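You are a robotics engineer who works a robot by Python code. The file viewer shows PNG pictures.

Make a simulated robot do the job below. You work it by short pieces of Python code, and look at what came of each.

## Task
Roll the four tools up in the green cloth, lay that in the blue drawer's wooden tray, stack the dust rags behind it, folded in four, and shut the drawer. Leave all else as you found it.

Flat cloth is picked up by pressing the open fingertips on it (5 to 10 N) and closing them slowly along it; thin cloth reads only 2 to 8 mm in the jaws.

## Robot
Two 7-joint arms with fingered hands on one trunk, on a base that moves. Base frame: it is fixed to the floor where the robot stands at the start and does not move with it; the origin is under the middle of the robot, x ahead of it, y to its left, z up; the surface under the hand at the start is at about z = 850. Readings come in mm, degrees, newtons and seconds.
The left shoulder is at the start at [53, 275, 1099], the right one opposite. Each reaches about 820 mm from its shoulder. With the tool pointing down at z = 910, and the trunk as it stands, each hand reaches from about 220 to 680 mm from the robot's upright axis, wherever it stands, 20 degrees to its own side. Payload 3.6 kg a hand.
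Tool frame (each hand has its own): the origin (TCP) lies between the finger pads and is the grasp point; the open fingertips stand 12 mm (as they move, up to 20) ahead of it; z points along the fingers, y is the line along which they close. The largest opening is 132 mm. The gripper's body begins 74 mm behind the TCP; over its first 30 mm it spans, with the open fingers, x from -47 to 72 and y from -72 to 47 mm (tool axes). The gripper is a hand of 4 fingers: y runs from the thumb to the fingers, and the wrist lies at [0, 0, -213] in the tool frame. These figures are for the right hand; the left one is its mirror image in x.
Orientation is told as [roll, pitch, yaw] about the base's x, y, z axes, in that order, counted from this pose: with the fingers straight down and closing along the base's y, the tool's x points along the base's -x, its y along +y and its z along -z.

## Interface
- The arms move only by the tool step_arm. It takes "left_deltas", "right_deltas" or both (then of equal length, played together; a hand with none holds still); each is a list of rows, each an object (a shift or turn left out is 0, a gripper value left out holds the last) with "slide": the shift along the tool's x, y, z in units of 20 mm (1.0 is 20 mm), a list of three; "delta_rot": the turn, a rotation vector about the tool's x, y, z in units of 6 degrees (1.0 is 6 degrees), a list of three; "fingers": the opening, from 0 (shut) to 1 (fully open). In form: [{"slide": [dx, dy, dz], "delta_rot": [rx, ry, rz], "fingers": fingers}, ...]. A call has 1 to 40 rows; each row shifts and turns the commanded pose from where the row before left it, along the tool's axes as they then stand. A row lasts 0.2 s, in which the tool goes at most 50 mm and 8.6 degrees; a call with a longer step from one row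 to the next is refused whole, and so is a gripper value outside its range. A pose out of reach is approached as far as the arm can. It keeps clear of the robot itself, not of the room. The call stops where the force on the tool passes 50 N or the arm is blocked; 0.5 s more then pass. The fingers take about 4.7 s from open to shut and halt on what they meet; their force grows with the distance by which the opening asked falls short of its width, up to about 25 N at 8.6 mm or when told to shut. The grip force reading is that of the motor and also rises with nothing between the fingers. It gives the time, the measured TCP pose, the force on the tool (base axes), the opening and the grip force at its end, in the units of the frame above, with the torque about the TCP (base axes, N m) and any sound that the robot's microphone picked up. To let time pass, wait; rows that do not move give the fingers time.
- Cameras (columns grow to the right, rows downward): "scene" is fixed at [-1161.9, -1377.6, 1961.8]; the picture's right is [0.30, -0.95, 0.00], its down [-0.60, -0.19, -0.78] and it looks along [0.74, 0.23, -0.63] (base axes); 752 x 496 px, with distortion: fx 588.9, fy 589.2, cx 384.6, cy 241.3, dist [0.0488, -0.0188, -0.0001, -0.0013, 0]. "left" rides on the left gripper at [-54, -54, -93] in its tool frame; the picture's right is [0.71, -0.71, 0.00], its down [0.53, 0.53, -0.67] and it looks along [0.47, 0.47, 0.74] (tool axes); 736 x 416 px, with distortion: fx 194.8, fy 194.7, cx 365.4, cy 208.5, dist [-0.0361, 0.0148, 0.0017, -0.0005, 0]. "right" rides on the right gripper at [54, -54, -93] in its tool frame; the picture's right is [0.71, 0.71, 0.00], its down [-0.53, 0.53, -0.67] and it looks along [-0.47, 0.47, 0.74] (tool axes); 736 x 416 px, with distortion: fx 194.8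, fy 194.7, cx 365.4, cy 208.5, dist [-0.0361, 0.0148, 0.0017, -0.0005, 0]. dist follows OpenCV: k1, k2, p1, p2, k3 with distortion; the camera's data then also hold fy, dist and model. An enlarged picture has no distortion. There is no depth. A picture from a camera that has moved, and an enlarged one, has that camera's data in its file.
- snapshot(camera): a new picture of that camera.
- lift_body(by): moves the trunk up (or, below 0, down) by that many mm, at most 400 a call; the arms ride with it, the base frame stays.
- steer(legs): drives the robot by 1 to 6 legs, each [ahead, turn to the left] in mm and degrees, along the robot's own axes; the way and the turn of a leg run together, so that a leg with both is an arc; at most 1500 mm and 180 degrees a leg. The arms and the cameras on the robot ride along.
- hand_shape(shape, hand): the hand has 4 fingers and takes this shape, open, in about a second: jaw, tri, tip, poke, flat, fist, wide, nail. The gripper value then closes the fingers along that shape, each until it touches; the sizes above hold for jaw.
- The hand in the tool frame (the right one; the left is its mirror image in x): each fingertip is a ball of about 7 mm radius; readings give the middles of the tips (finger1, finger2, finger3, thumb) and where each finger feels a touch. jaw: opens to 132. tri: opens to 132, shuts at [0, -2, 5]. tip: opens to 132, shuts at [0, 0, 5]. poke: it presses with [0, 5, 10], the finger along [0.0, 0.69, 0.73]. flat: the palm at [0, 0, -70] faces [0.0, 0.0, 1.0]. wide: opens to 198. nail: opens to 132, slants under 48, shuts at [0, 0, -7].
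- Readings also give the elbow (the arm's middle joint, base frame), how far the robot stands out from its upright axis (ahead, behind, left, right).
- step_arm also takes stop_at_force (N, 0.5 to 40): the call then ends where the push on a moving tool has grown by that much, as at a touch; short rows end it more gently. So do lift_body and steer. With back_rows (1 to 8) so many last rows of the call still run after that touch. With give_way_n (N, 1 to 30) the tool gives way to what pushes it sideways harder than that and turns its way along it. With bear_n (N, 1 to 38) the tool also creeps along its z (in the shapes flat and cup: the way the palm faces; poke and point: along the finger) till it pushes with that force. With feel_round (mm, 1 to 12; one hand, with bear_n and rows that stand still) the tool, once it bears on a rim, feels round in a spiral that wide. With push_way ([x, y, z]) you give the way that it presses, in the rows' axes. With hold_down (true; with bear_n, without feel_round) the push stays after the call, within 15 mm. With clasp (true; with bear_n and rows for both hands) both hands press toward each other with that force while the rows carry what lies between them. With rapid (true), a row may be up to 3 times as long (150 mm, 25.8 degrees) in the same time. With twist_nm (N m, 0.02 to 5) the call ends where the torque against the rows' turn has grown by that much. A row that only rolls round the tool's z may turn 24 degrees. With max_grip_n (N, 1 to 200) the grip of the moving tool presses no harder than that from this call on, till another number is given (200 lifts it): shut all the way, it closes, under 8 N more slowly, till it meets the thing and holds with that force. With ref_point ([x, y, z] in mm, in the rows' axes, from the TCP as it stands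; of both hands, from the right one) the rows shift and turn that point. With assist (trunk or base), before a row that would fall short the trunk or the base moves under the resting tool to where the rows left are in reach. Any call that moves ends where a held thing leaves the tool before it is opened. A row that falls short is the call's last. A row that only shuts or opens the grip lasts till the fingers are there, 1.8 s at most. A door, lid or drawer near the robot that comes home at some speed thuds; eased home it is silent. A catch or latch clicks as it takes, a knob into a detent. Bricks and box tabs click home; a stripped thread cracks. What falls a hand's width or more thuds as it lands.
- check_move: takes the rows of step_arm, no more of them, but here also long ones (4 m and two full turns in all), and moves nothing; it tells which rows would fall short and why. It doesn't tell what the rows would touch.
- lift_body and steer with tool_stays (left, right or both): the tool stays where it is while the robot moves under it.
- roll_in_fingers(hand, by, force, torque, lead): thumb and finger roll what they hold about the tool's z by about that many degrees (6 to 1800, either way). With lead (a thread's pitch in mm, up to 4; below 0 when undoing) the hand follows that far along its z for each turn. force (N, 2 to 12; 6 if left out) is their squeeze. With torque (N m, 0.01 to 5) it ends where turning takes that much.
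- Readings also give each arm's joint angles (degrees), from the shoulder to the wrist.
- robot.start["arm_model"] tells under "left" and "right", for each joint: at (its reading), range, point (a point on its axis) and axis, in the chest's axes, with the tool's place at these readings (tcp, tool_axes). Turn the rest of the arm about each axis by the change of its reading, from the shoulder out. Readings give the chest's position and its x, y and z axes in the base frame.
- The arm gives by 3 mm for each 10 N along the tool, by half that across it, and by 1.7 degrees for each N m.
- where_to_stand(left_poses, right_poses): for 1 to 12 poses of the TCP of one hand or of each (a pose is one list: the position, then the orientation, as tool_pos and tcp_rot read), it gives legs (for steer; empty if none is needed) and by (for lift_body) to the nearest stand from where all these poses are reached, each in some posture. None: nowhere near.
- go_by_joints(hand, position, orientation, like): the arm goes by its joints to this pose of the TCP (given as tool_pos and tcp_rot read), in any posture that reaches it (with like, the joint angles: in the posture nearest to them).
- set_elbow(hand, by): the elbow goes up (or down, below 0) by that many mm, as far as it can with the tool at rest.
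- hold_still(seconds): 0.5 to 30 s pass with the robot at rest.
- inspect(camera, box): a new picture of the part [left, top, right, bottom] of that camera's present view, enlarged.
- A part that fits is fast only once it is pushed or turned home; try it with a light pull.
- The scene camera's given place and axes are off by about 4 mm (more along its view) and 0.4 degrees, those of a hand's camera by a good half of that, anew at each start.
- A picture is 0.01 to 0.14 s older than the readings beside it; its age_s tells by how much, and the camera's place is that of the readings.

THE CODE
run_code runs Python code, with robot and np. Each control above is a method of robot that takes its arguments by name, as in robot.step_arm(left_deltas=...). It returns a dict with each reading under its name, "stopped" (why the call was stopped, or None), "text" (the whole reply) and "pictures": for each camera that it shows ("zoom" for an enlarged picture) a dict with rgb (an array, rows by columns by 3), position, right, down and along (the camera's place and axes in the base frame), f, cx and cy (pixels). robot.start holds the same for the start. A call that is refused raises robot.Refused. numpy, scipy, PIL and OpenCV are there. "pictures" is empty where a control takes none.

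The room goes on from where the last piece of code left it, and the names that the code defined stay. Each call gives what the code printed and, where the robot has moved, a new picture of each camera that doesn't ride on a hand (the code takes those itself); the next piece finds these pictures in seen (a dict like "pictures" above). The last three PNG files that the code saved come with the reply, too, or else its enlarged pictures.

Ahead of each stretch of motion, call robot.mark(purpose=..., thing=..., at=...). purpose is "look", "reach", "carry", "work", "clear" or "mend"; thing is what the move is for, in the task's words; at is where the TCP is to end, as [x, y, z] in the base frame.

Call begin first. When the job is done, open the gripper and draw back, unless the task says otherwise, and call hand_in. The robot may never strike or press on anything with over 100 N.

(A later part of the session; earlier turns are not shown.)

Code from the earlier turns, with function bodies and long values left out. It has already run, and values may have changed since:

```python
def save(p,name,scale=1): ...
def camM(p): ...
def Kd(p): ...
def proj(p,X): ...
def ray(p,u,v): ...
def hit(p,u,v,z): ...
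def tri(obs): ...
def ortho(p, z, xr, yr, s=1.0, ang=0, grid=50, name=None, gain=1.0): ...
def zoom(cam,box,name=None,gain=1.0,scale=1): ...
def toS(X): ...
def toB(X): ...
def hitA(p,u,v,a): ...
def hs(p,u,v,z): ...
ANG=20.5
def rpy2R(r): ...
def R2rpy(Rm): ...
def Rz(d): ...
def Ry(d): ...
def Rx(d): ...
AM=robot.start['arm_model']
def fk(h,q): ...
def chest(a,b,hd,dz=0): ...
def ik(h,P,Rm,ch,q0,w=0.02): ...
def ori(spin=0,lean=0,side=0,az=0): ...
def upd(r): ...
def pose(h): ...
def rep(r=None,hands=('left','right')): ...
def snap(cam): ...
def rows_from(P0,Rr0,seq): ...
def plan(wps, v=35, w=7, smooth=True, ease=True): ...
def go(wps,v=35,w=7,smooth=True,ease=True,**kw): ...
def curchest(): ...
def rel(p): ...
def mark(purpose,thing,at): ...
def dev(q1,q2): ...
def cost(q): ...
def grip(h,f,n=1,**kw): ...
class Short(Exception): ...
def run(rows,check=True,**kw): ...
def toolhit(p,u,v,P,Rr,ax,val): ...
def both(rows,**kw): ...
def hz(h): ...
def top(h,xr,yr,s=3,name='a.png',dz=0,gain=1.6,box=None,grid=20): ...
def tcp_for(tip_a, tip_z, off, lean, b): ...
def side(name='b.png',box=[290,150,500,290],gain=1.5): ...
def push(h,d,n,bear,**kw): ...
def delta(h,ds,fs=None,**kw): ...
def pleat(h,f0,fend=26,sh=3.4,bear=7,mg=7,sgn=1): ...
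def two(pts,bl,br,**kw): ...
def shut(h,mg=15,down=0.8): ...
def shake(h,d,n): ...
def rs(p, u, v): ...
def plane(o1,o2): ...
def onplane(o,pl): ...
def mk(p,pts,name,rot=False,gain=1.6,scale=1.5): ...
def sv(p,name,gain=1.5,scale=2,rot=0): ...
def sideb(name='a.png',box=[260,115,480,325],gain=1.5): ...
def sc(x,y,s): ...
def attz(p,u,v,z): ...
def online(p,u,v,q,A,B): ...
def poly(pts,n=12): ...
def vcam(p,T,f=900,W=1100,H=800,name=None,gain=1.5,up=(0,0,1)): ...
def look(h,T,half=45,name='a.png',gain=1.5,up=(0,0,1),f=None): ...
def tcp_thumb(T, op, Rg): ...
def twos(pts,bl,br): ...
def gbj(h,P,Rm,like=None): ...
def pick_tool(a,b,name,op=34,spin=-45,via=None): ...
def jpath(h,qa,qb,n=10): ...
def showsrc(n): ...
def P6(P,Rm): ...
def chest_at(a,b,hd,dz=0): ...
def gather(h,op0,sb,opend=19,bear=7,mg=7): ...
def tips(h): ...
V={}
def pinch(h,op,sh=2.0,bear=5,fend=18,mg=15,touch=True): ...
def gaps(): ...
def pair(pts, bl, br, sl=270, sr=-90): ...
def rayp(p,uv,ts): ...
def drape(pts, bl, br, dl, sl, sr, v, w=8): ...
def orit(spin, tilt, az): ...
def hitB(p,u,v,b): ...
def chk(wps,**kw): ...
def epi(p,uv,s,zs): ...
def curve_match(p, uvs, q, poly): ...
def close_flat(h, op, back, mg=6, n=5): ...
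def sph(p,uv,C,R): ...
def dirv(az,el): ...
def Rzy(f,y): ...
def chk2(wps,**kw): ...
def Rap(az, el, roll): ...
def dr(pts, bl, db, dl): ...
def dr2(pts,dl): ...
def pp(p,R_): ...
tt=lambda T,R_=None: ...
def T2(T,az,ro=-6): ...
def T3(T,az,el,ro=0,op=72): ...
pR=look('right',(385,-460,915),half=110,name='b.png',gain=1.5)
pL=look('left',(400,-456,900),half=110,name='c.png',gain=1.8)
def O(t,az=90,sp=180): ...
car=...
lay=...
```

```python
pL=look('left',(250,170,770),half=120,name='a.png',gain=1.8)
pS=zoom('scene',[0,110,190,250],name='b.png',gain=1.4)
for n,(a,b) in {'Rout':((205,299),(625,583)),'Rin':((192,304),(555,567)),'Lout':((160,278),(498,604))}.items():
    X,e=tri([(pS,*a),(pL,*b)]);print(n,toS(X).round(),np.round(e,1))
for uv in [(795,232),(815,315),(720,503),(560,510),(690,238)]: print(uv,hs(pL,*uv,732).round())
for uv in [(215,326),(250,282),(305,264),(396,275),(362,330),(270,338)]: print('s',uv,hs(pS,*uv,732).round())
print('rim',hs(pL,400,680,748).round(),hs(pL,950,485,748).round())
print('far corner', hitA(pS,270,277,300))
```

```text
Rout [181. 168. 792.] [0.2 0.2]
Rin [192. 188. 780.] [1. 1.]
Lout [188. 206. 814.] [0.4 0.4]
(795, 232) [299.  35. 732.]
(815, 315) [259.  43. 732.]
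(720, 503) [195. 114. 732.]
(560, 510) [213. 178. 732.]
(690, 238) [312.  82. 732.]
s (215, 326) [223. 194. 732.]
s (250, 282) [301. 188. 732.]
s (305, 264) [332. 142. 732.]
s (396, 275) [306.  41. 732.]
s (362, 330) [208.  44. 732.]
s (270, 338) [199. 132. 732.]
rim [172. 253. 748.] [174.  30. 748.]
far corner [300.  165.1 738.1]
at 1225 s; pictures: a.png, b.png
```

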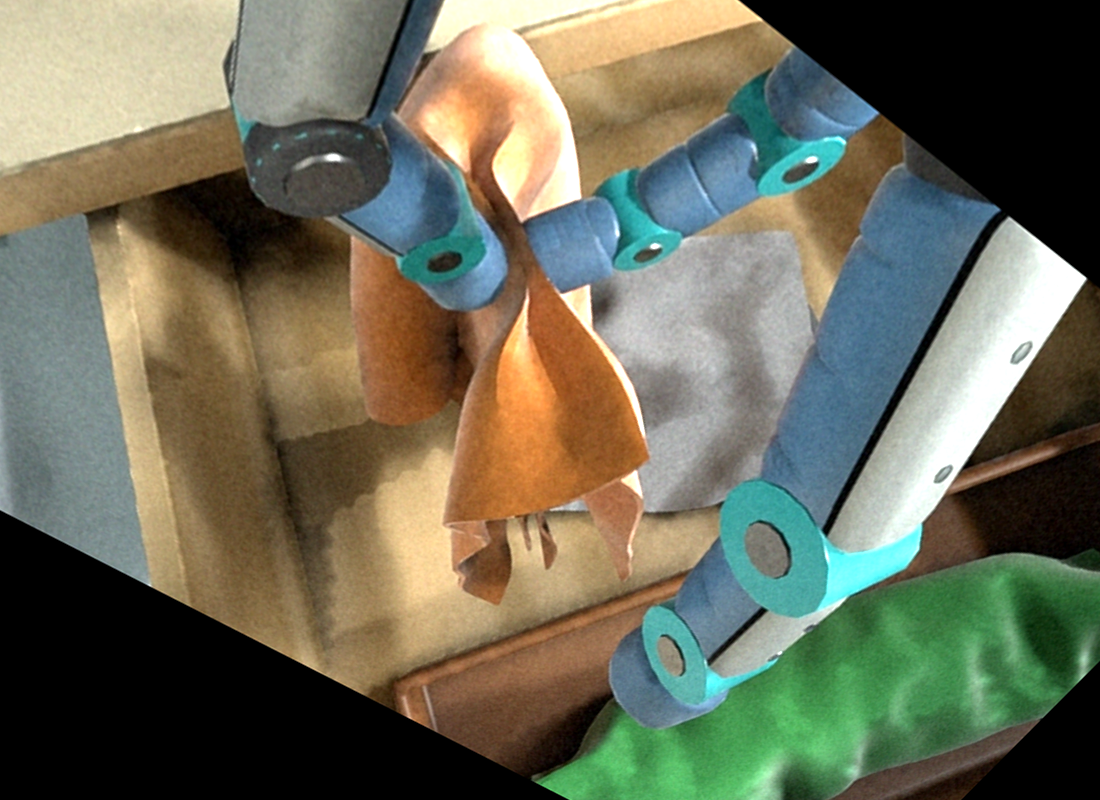

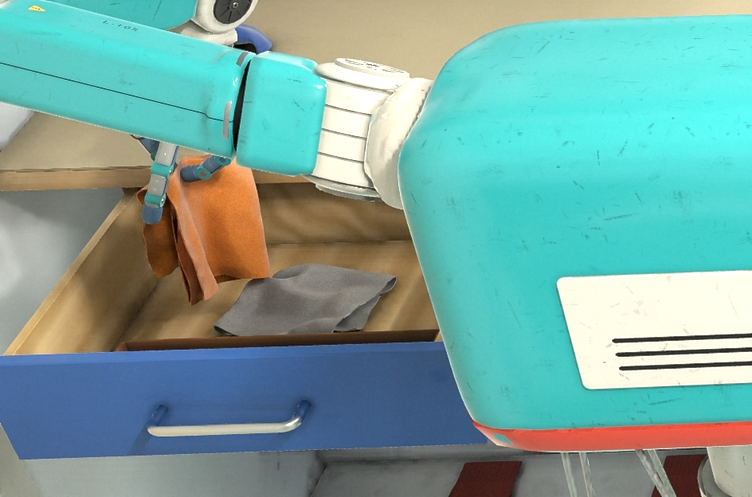

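```python
lay=[((251,177,874),O(25),None),((251,160,852),O(27),None),((251,130,832),O(30),None)]
r=go({'left':lay},v=11,w=4,stop_at_force=6)
rep(hands=('left',))
look('left',(250,160,770),half=120,name='a.png',gain=1.8)
z=zoom('scene',[0,120,170,240],name='b.png',gain=1.4)
```

```text
t 1230.0 stopped None
left [251.  129.5 832.3] rpyS [-30.    0.  179.9] F [ 1.7 -0.1  0.7] w 11.2 g 11.9 q [ 62 103 -80 130  65 -84 -42] elb [  39.  171. 1150.]
base [ -54.6 -411.6] 1.2 chest z 1072.8
at 1232 s; pictures: scene, a.png, b.png
```

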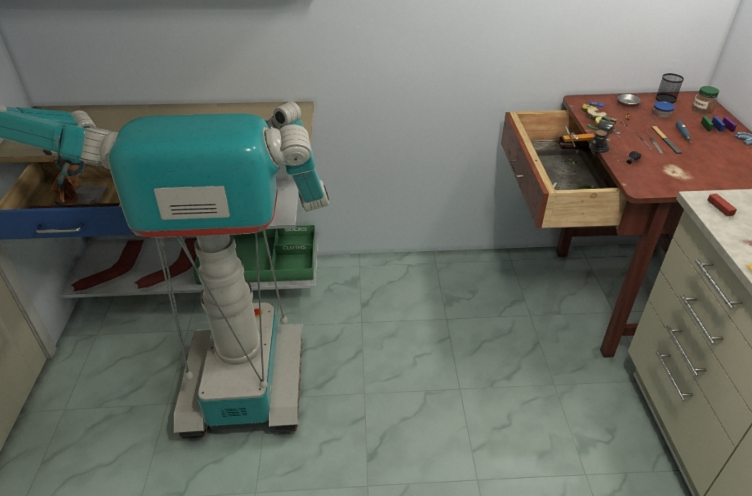

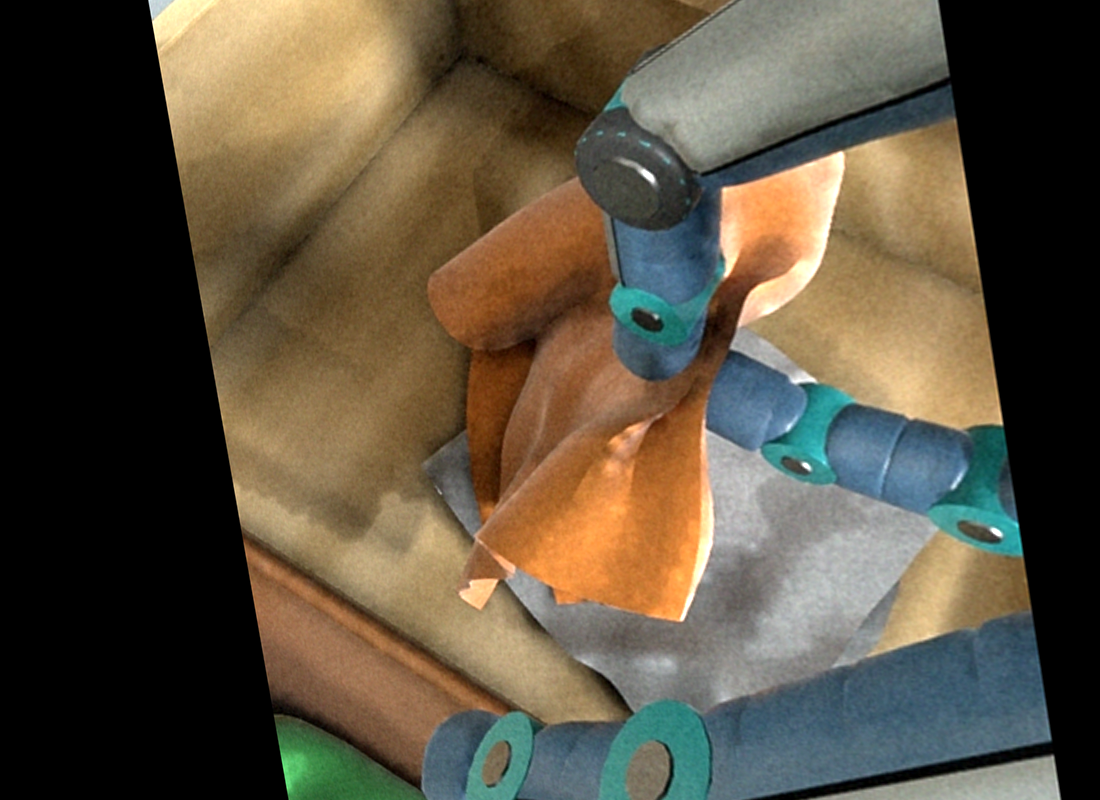

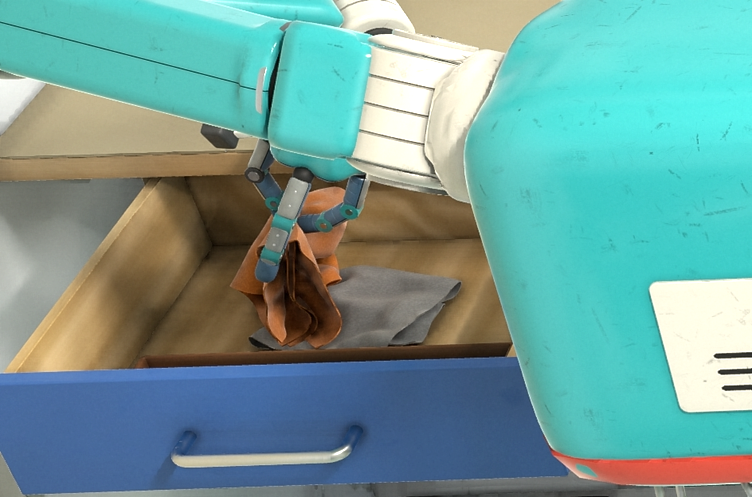

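```python
lay=[((252,100,817),O(33),None),((258,78,797),O(36),None),((268,62,776),O(39),None)]
r=go({'left':lay},v=11,w=4,stop_at_force=6)
rep(hands=('left',))
look('left',(255,115,745),half=120,name='a.png',gain=1.8,up=(1,0,0))
z=zoom('scene',[0,120,170,240],name='b.png',gain=1.4)
p=snap('left');ortho(p,745,(150,380),(-20,240),4,ang=ANG,name='c.png',gain=1.8,grid=20)
```

```text
t 1240.1 stopped None
left [268.6  61.9 775.8] rpyS [ -38.9    0.1 -179.9] F [ 1.7 -0.3  0.7] w 11.2 g 12.1 q [  63   80  -87  128   55 -100  -22] elb [ 136.  148. 1079.]
base [ -54.6 -411.6] 1.2 chest z 1073.3
at 1242 s; pictures: scene, a.png, b.png, c.png
```

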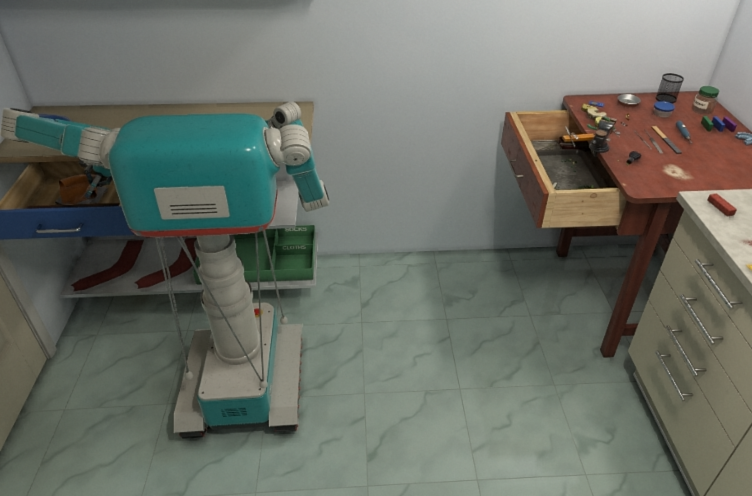

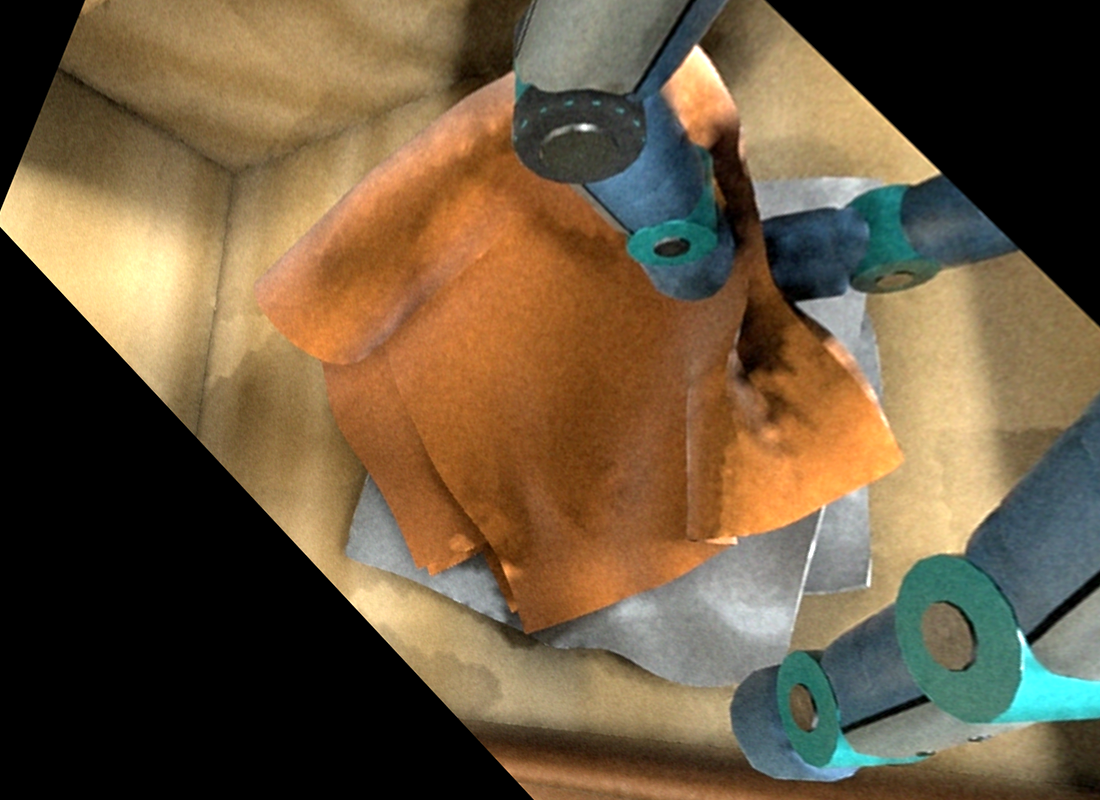

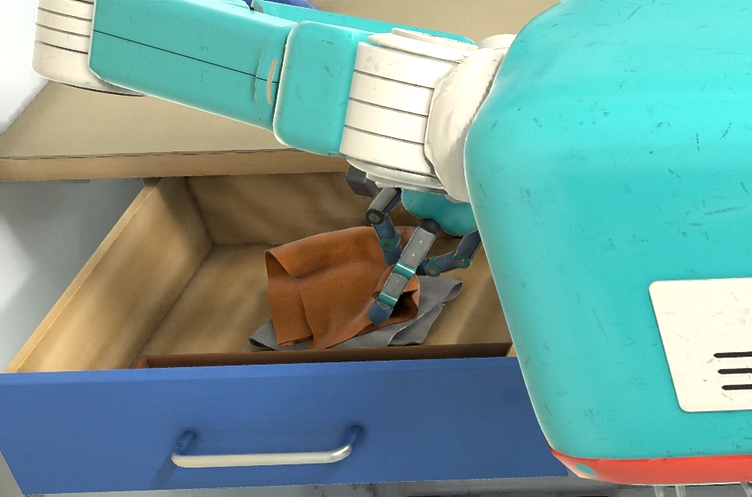

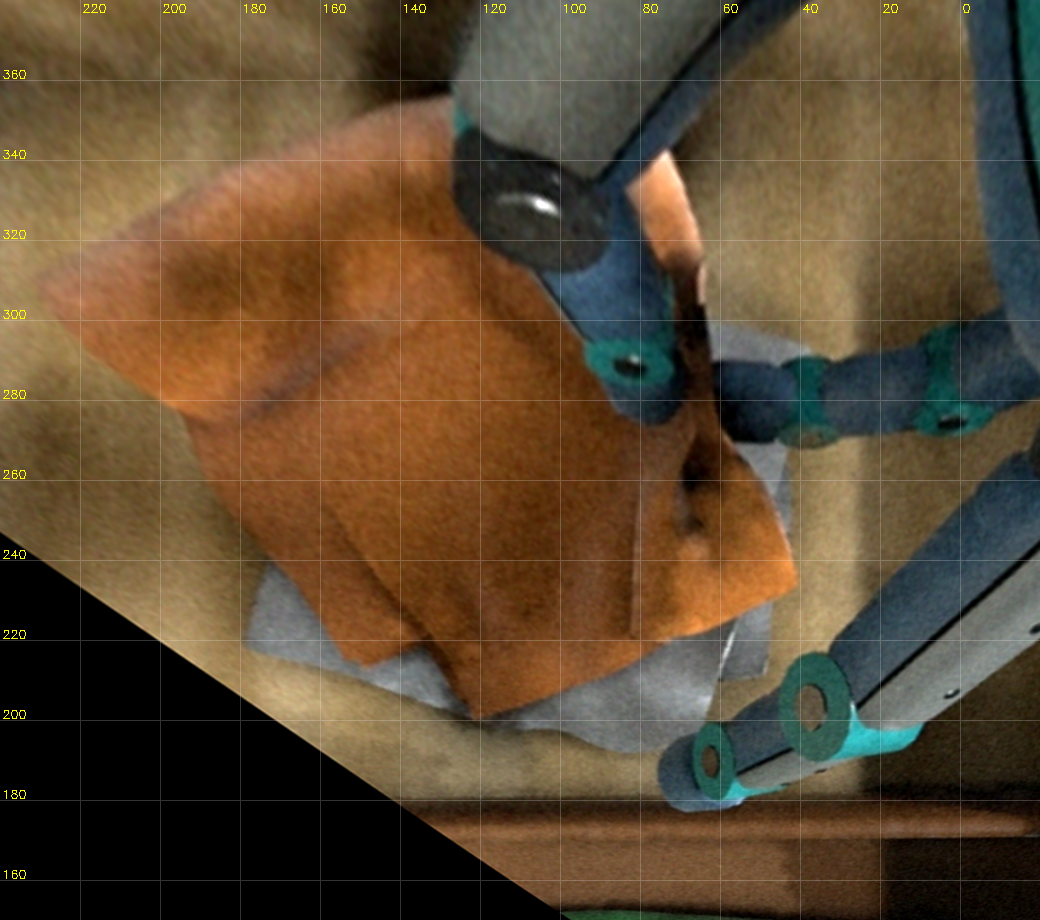

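```python
mark('clear','orange rag',(256,48,805))
r=go({'left':[((268,58,772),O(37),20),((267,50,773),O(31),30),((264,44,782),O(25),40),((254,48,803),O(20),40)]},v=6,w=3.5,stop_at_force=6)
rep(hands=('left',));tips('left')
look('left',(255,115,745),half=120,name='a.png',gain=1.8,up=(1,0,0))
z=zoom('scene',[20,150,150,230],name='b.png',gain=1.4)
p=snap('left');ortho(p,745,(150,380),(-20,240),4,ang=ANG,name='c.png',gain=1.8,grid=20)
```

```text
t 1244.6 stopped None
left [253.5  47.9 802.8] rpyS [ -20.1   -0.4 -179.9] F [ 1.4  0.  -0.2] w 40.0 g 0.1 q [ 63  94 -80 133  70 -82 -33] elb [  77.  168. 1127.]
base [ -54.6 -411.6] 1.2 chest z 1073.2
left_touch [None, None, [87.9, -2.1, -21.9], None]
left tips [[-95.5, 0.1, -9.4], [0.5, 26.5, 5.0], [92.4, -0.3, -6.5], [0.7, -27.1, 5.6]] w 40.0 g 0.1 [None, None, [87.9, -2.1, -21.9], None]
at 1245 s; pictures: scene, a.png, b.png, c.png
```

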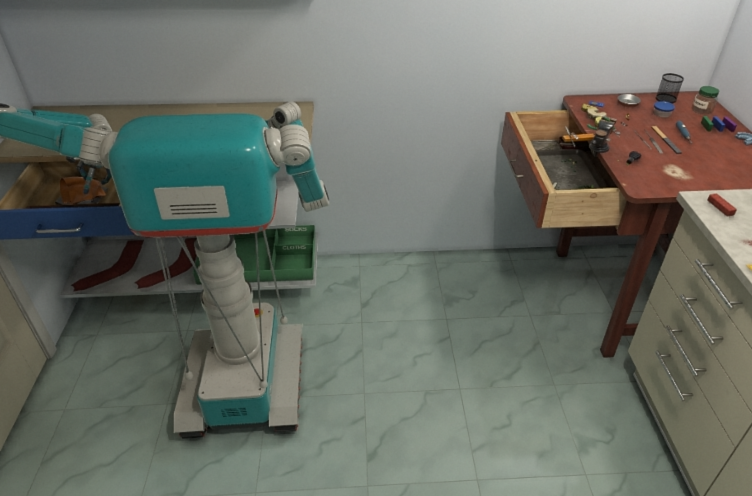

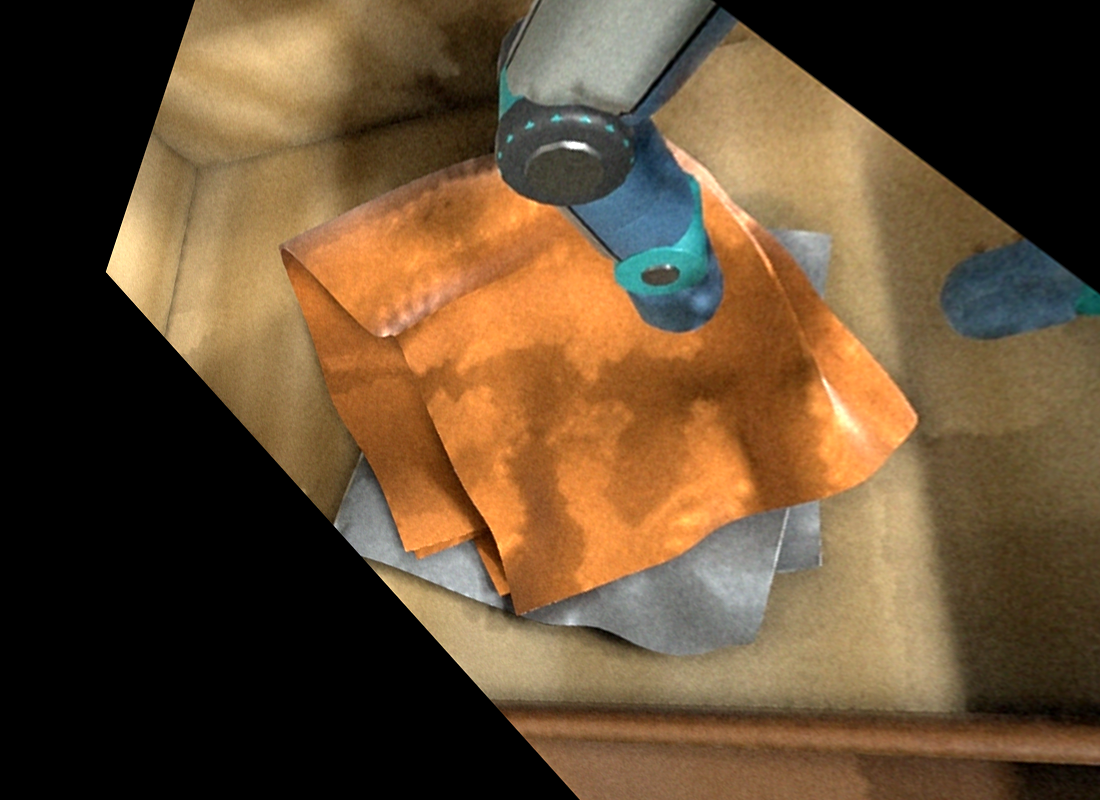

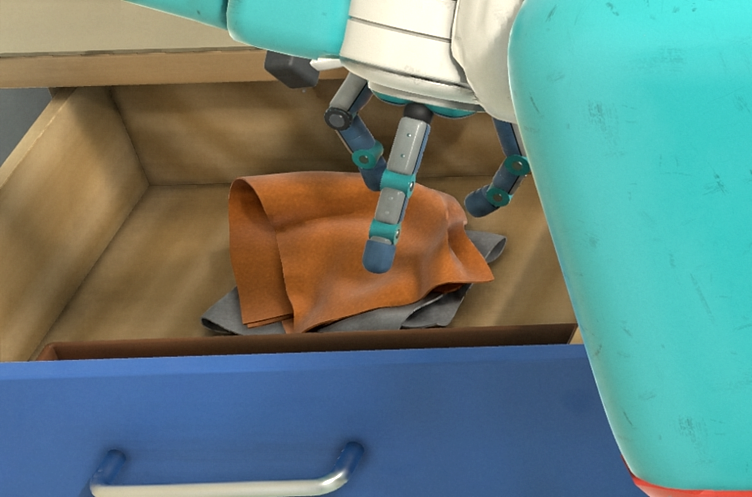

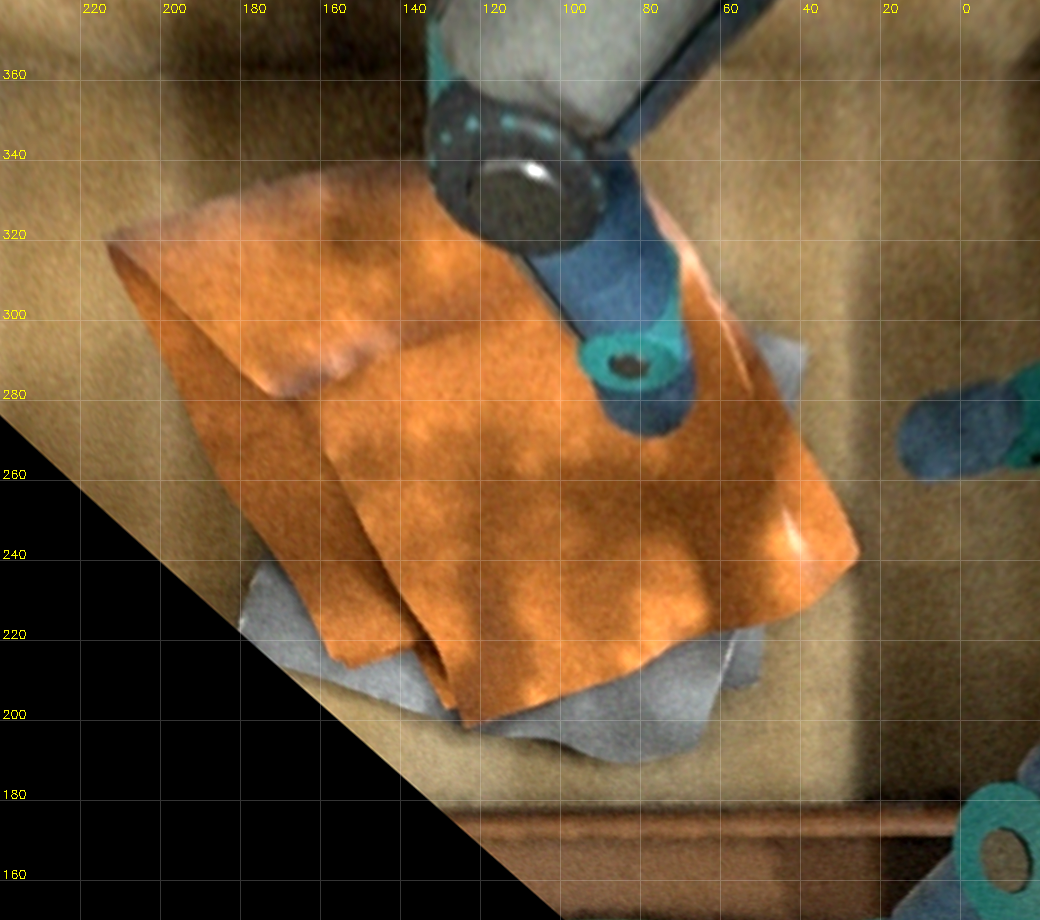

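```python
pL=look('left',(255,115,745),half=120,name='a.png',gain=1.8,up=(1,0,0))
pS=zoom('scene',[20,150,150,230],name='b.png',gain=1.4)
for n,(a,b) in {'tube far':((233,181),(283,248)),'kink':((277,232),(392,336)),'spine front':((494,280),(917,418)),'top corner':((297,332),(517,613)),'inner corner':((245,323),(407,550)),'grey corner':((203,321),(335,528))}.items():
    X,e=tri([(pS,*a),(pL,*b)]);print(n,toS(X).round(),np.round(e,1))
print(hitA(pS,300,171,325),hitA(pS,380,174,325),hitA(pS,450,196,300))
```

```text
tube far [295. 184. 781.] [2.7 2.7]
kink [274. 160. 758.] [1. 1.]
spine front [243.  25. 741.] [1. 1.]
top corner [198. 128. 736.] [1.1 1.1]
inner corner [216. 166. 731.] [1.7 1.7]
grey corner [224. 195. 728.] [2. 2.]
[325.  160.8 769.6] [325.  113.3 765.8] [300.   63.2 764.3]
at 1245 s; pictures: a.png, b.png
```

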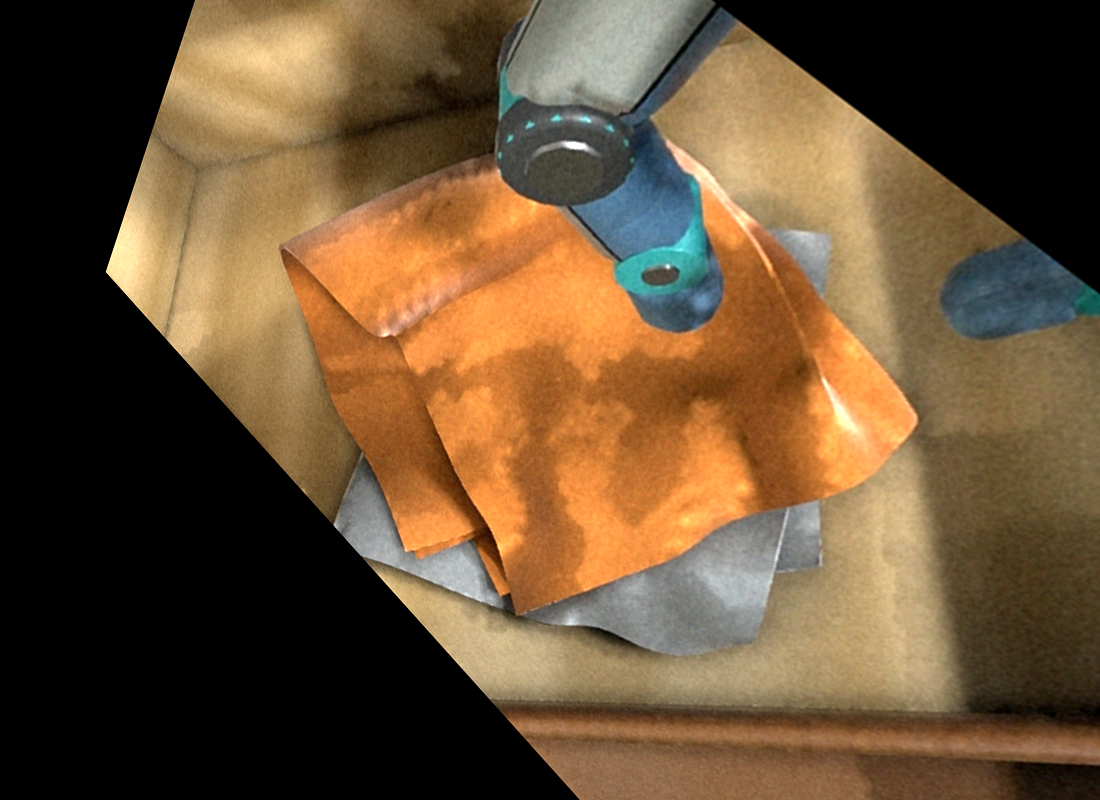

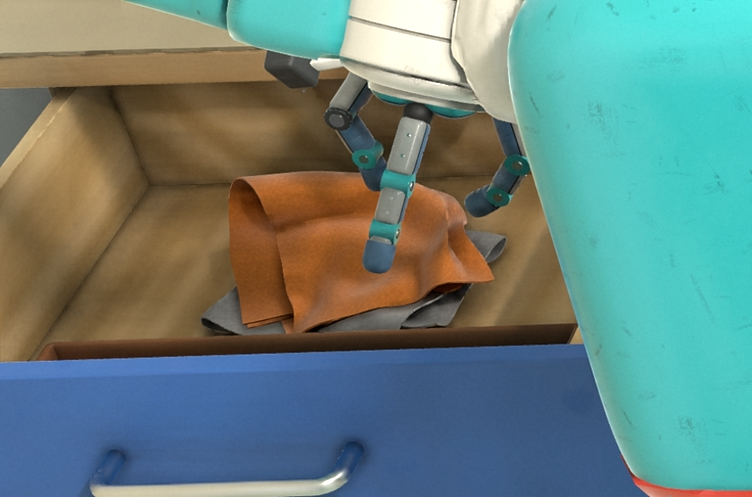

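```python
sv(V['bl1'],'a.png',gain=1.8,scale=1.5)
sv(V['sc1'],'b.png',gain=1.8,scale=1.5)
print(toS(V['bl1']['position']),V['bl1']['rgb'].shape,toS(V['sc1']['position']))
z=zoom('scene',[0,95,100,160],name='c.png',gain=1.8,scale=1.5)
print(AM['left']['range'])
```

```text
[ 293.7 -183.6 1093.2] (800, 1100, 3) [-1570.8  -883.5  1961.8]
[[-66.0, 170.0], [-23.0, 147.0], [-147.0, 147.0], [2.0, 144.0], [-164.0, 164.0], [-115.0, 115.0], [-172.0, 172.0]]
at 1245 s; pictures: a.png, b.png, c.png
```

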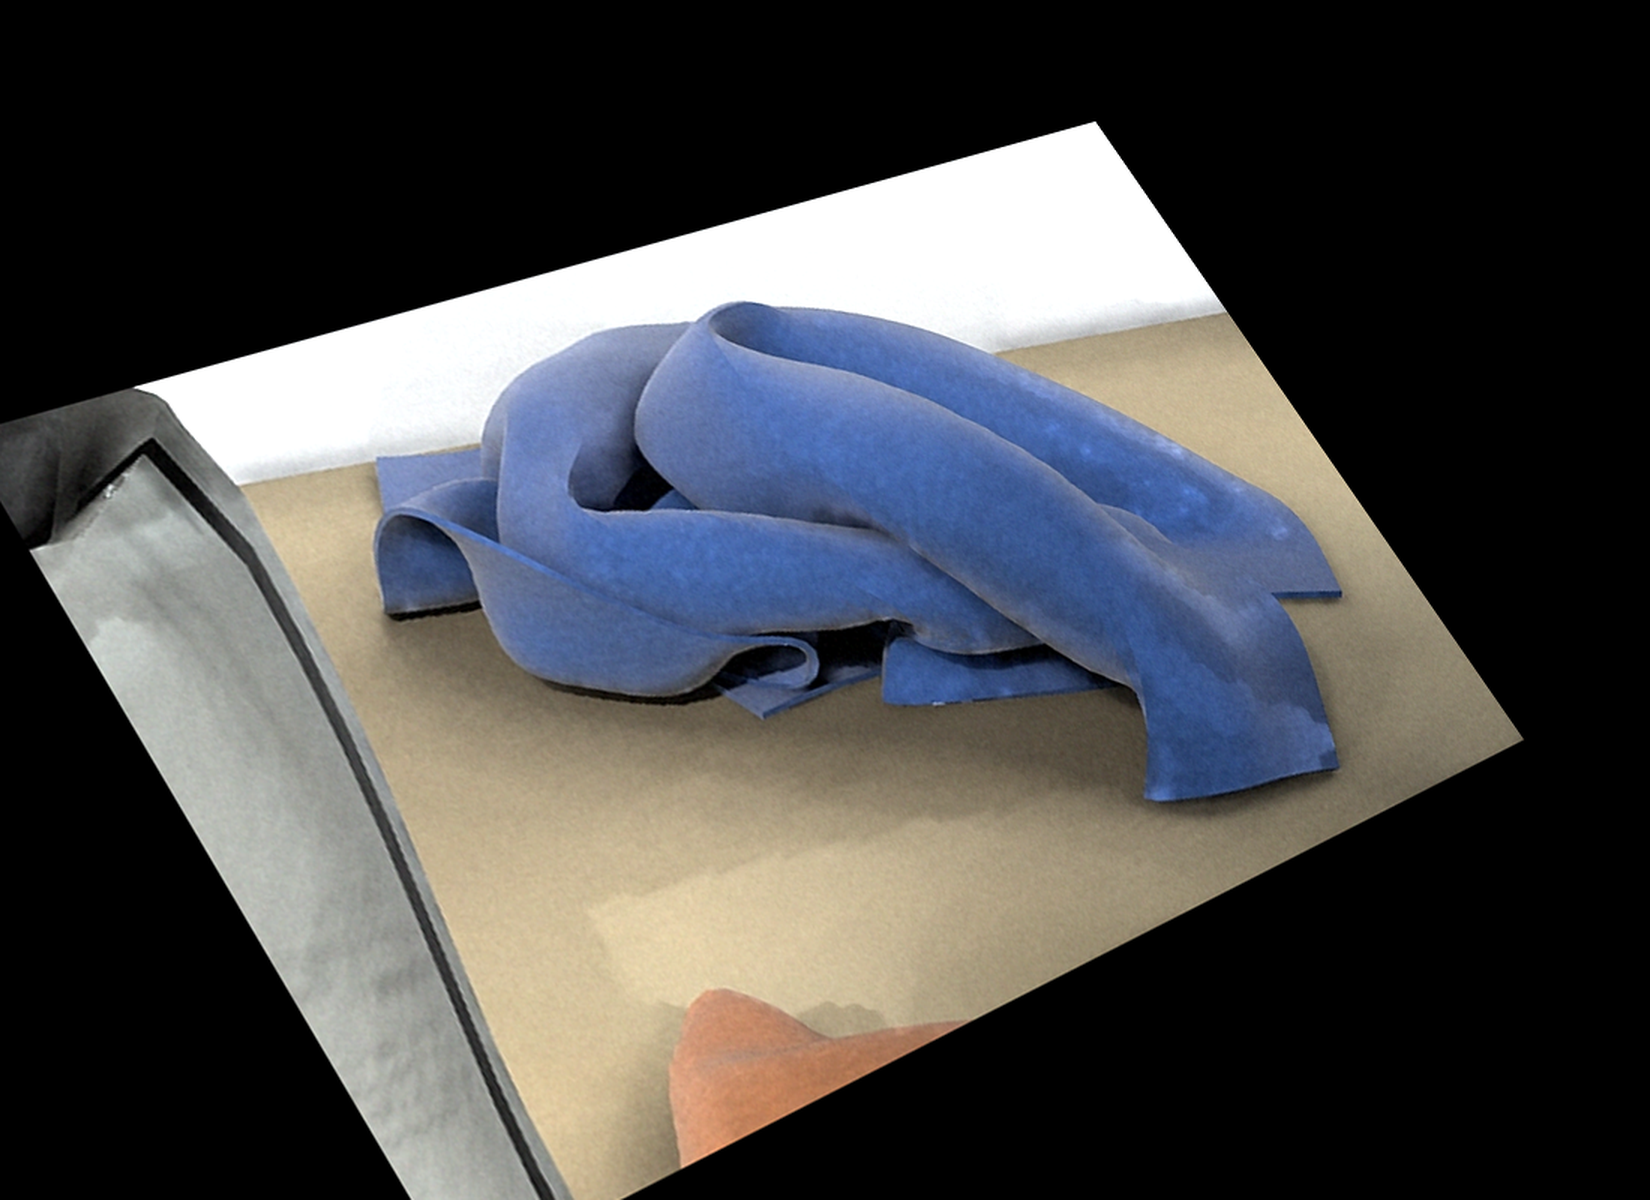

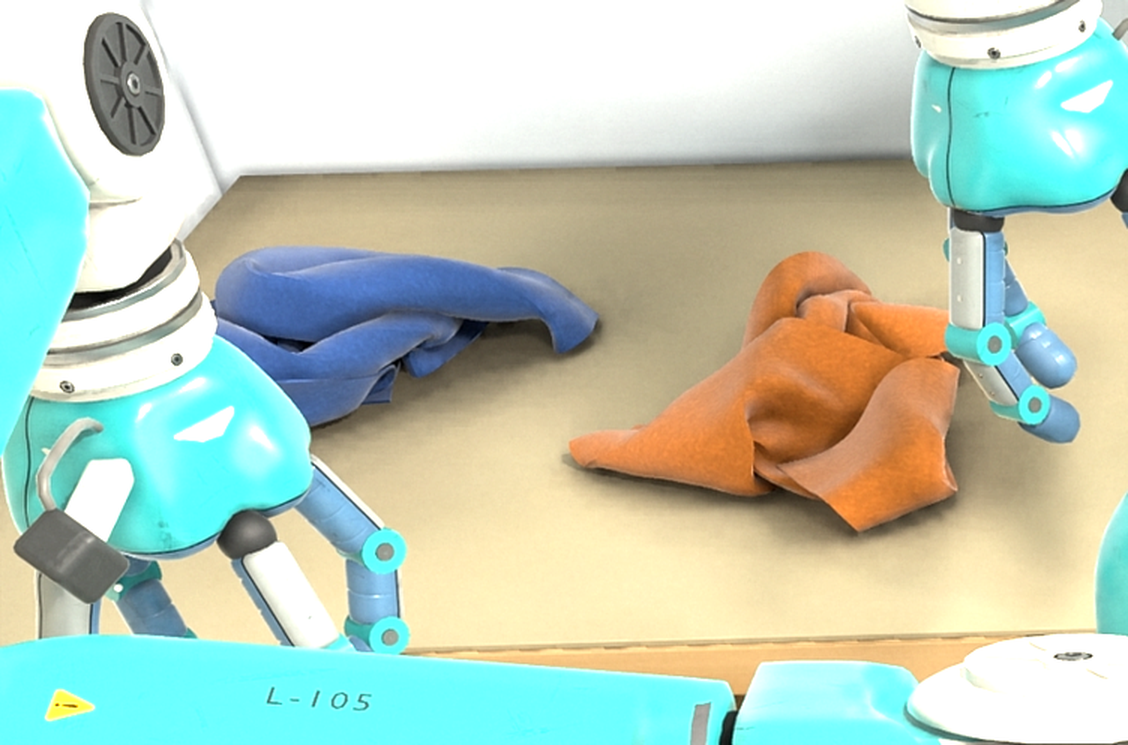

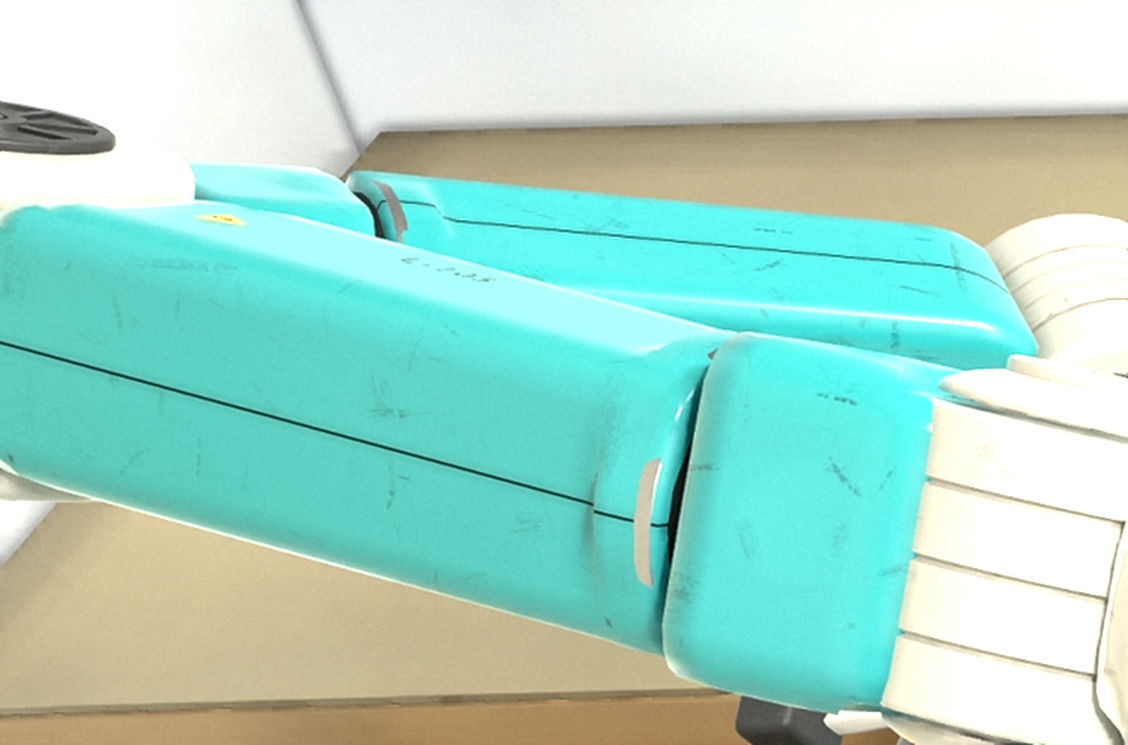

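```python
RB=Rap(50,-42,0)
wp=[((232,48,810),O(19),None),((226,52,850),O(16),None),((232,60,905),orit(195,14,85),None),((340,90,965),orit(260,26,65),None),((470,130,945),RB,30)]
print(chk2({'left':wp},v=[10,18,30,40,40],w=8))
mark('clear','orange rag',(232,60,905))
rows=plan({'left':wp},v=[10,18,30,40,40],w=8)
n=len(rows['left_deltas']);print(n)
r=go({'left':wp[:3]},v=[10,18,30],w=8,stop_at_force=8)
mark('reach','blue rag',(567,216,865))
r=go({'left':wp[3:]},v=40,w=8)
rep(hands=('left',))
V['bl2']=look('left',(570,280,870),half=75,name='a.png',gain=2.0)
V['sc2']=zoom('scene',[0,95,100,160],name='b.png',gain=1.8,scale=1.5)
```

```text
(25, 'every row is in reach')
25
t 1254.0 stopped None
left [469.5 130.  943.2] rpyS [ 48.    0.  -40.1] F [ 1.8 -0.5  0.7] w 29.2 g 0.1 q [ 70  87 -68 108  48 -81  94] elb [ 119.  152. 1127.]
base [ -54.6 -411.6] 1.2 chest z 1072.7
at 1254 s; pictures: scene, a.png, b.png
```

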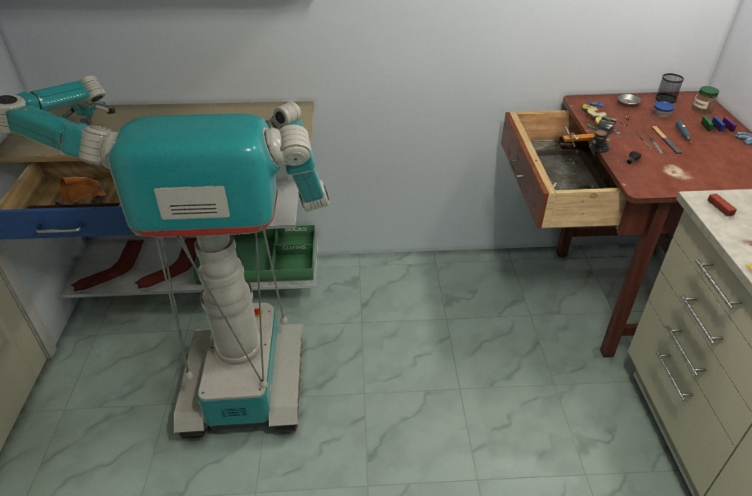

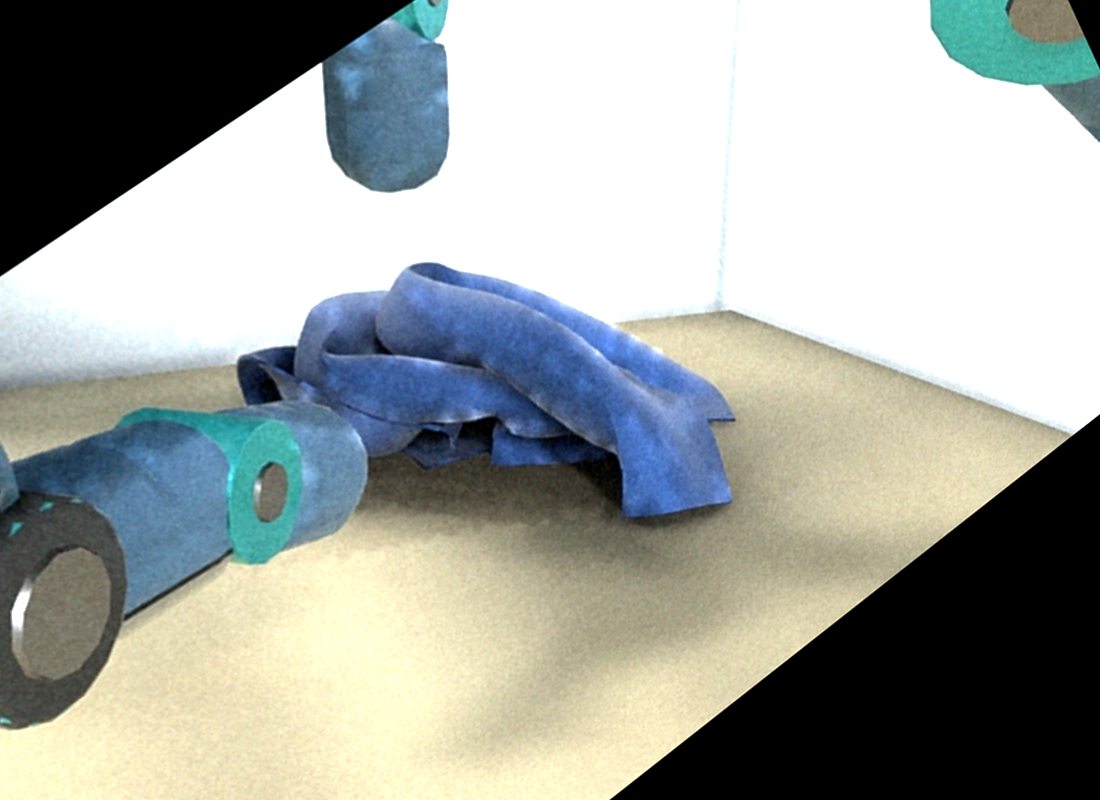

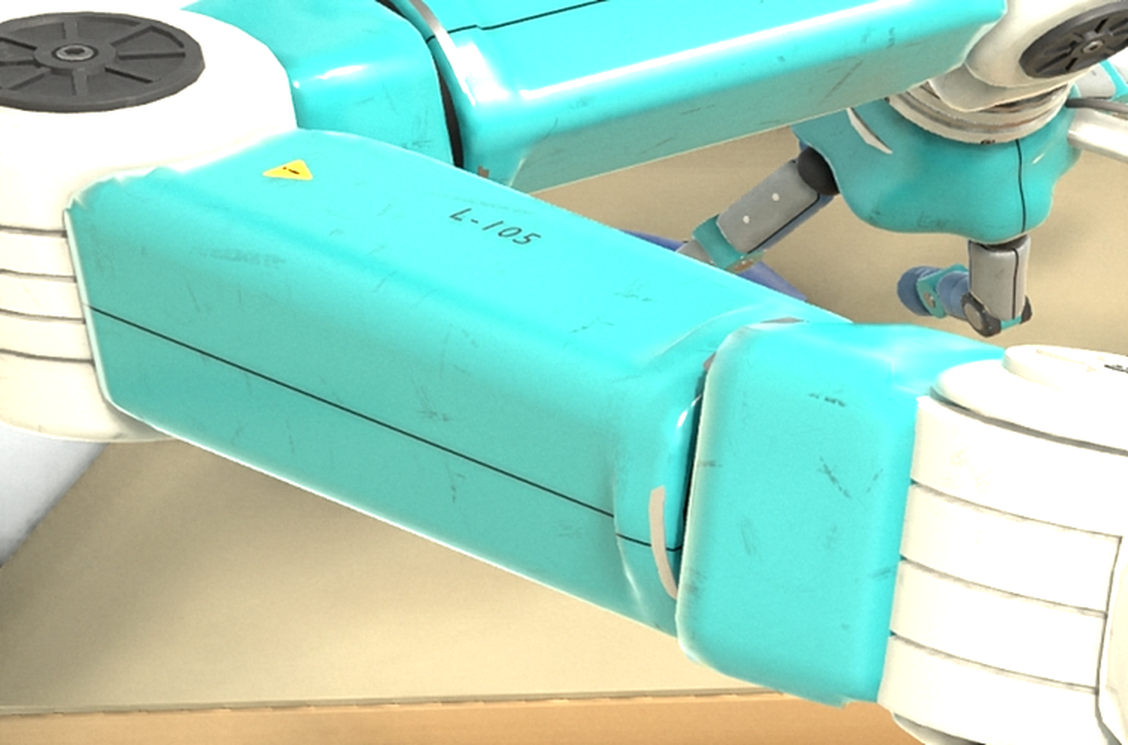

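```python
b1=V['bl1'];b2=V['bl2'];s1=V['sc1']
pts={'A':((1150,798),(624,516),(558,353)),'B':((1337,768),(731,502),(597,322)),'C':((1340,595),(735,420),None),'D':((885,700),(493,463),(418,376)),'E':((765,716),(425,468),(390,403)),'neckL':((1135,680),(620,455),(548,322))}
for n,(p1,p2,p3) in pts.items():
    obs=[(b1,p1[0]/1.5,p1[1]/1.5),(b2,*p2)]
    X,e=tri(obs);s=f'{n} 2v {toS(X).round()} {np.round(e,1)}'
    if p3:
        X,e=tri(obs+[(s1,p3[0]/1.5,p3[1]/1.5)]);s+=f' 3v {toS(X).round()} {np.round(e,1)}'
    print(s,'plane',hs(b2,*p2,850).round())
look('left',(570,240,862),half=32,name='a.png',gain=2.4)
p=V['bl2'];print(toS(p['position']))
```

```text
A 2v [550. 199. 873.] [3.6 3.6] 3v [574. 237. 851.] [5.1 2.9 2.4] plane [571. 236. 850.]
B 2v [681. 333. 797.] [3.6 3.6] 3v [608. 235. 849.] [5.7 2.4 3.9] plane [602. 231. 850.]
C 2v [710. 374. 814.] [2.9 2.9] plane [644. 288. 850.]
D 2v [550. 275. 859.] [3.6 3.6] 3v [555. 285. 852.] [5.  2.5 2.7] plane [554. 287. 850.]
E 2v [529. 274. 861.] [3.4 3.4] 3v [535. 289. 852.] [5.3 2.1 3.5] plane [534. 292. 850.]
neckL 2v [583. 256. 862.] [4.3 4.3] 3v [570. 235. 870.] [6.9 2.  5.1] plane [592. 276. 850.]
[442.6  14.  966.3]
at 1254 s; pictures: a.png
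```

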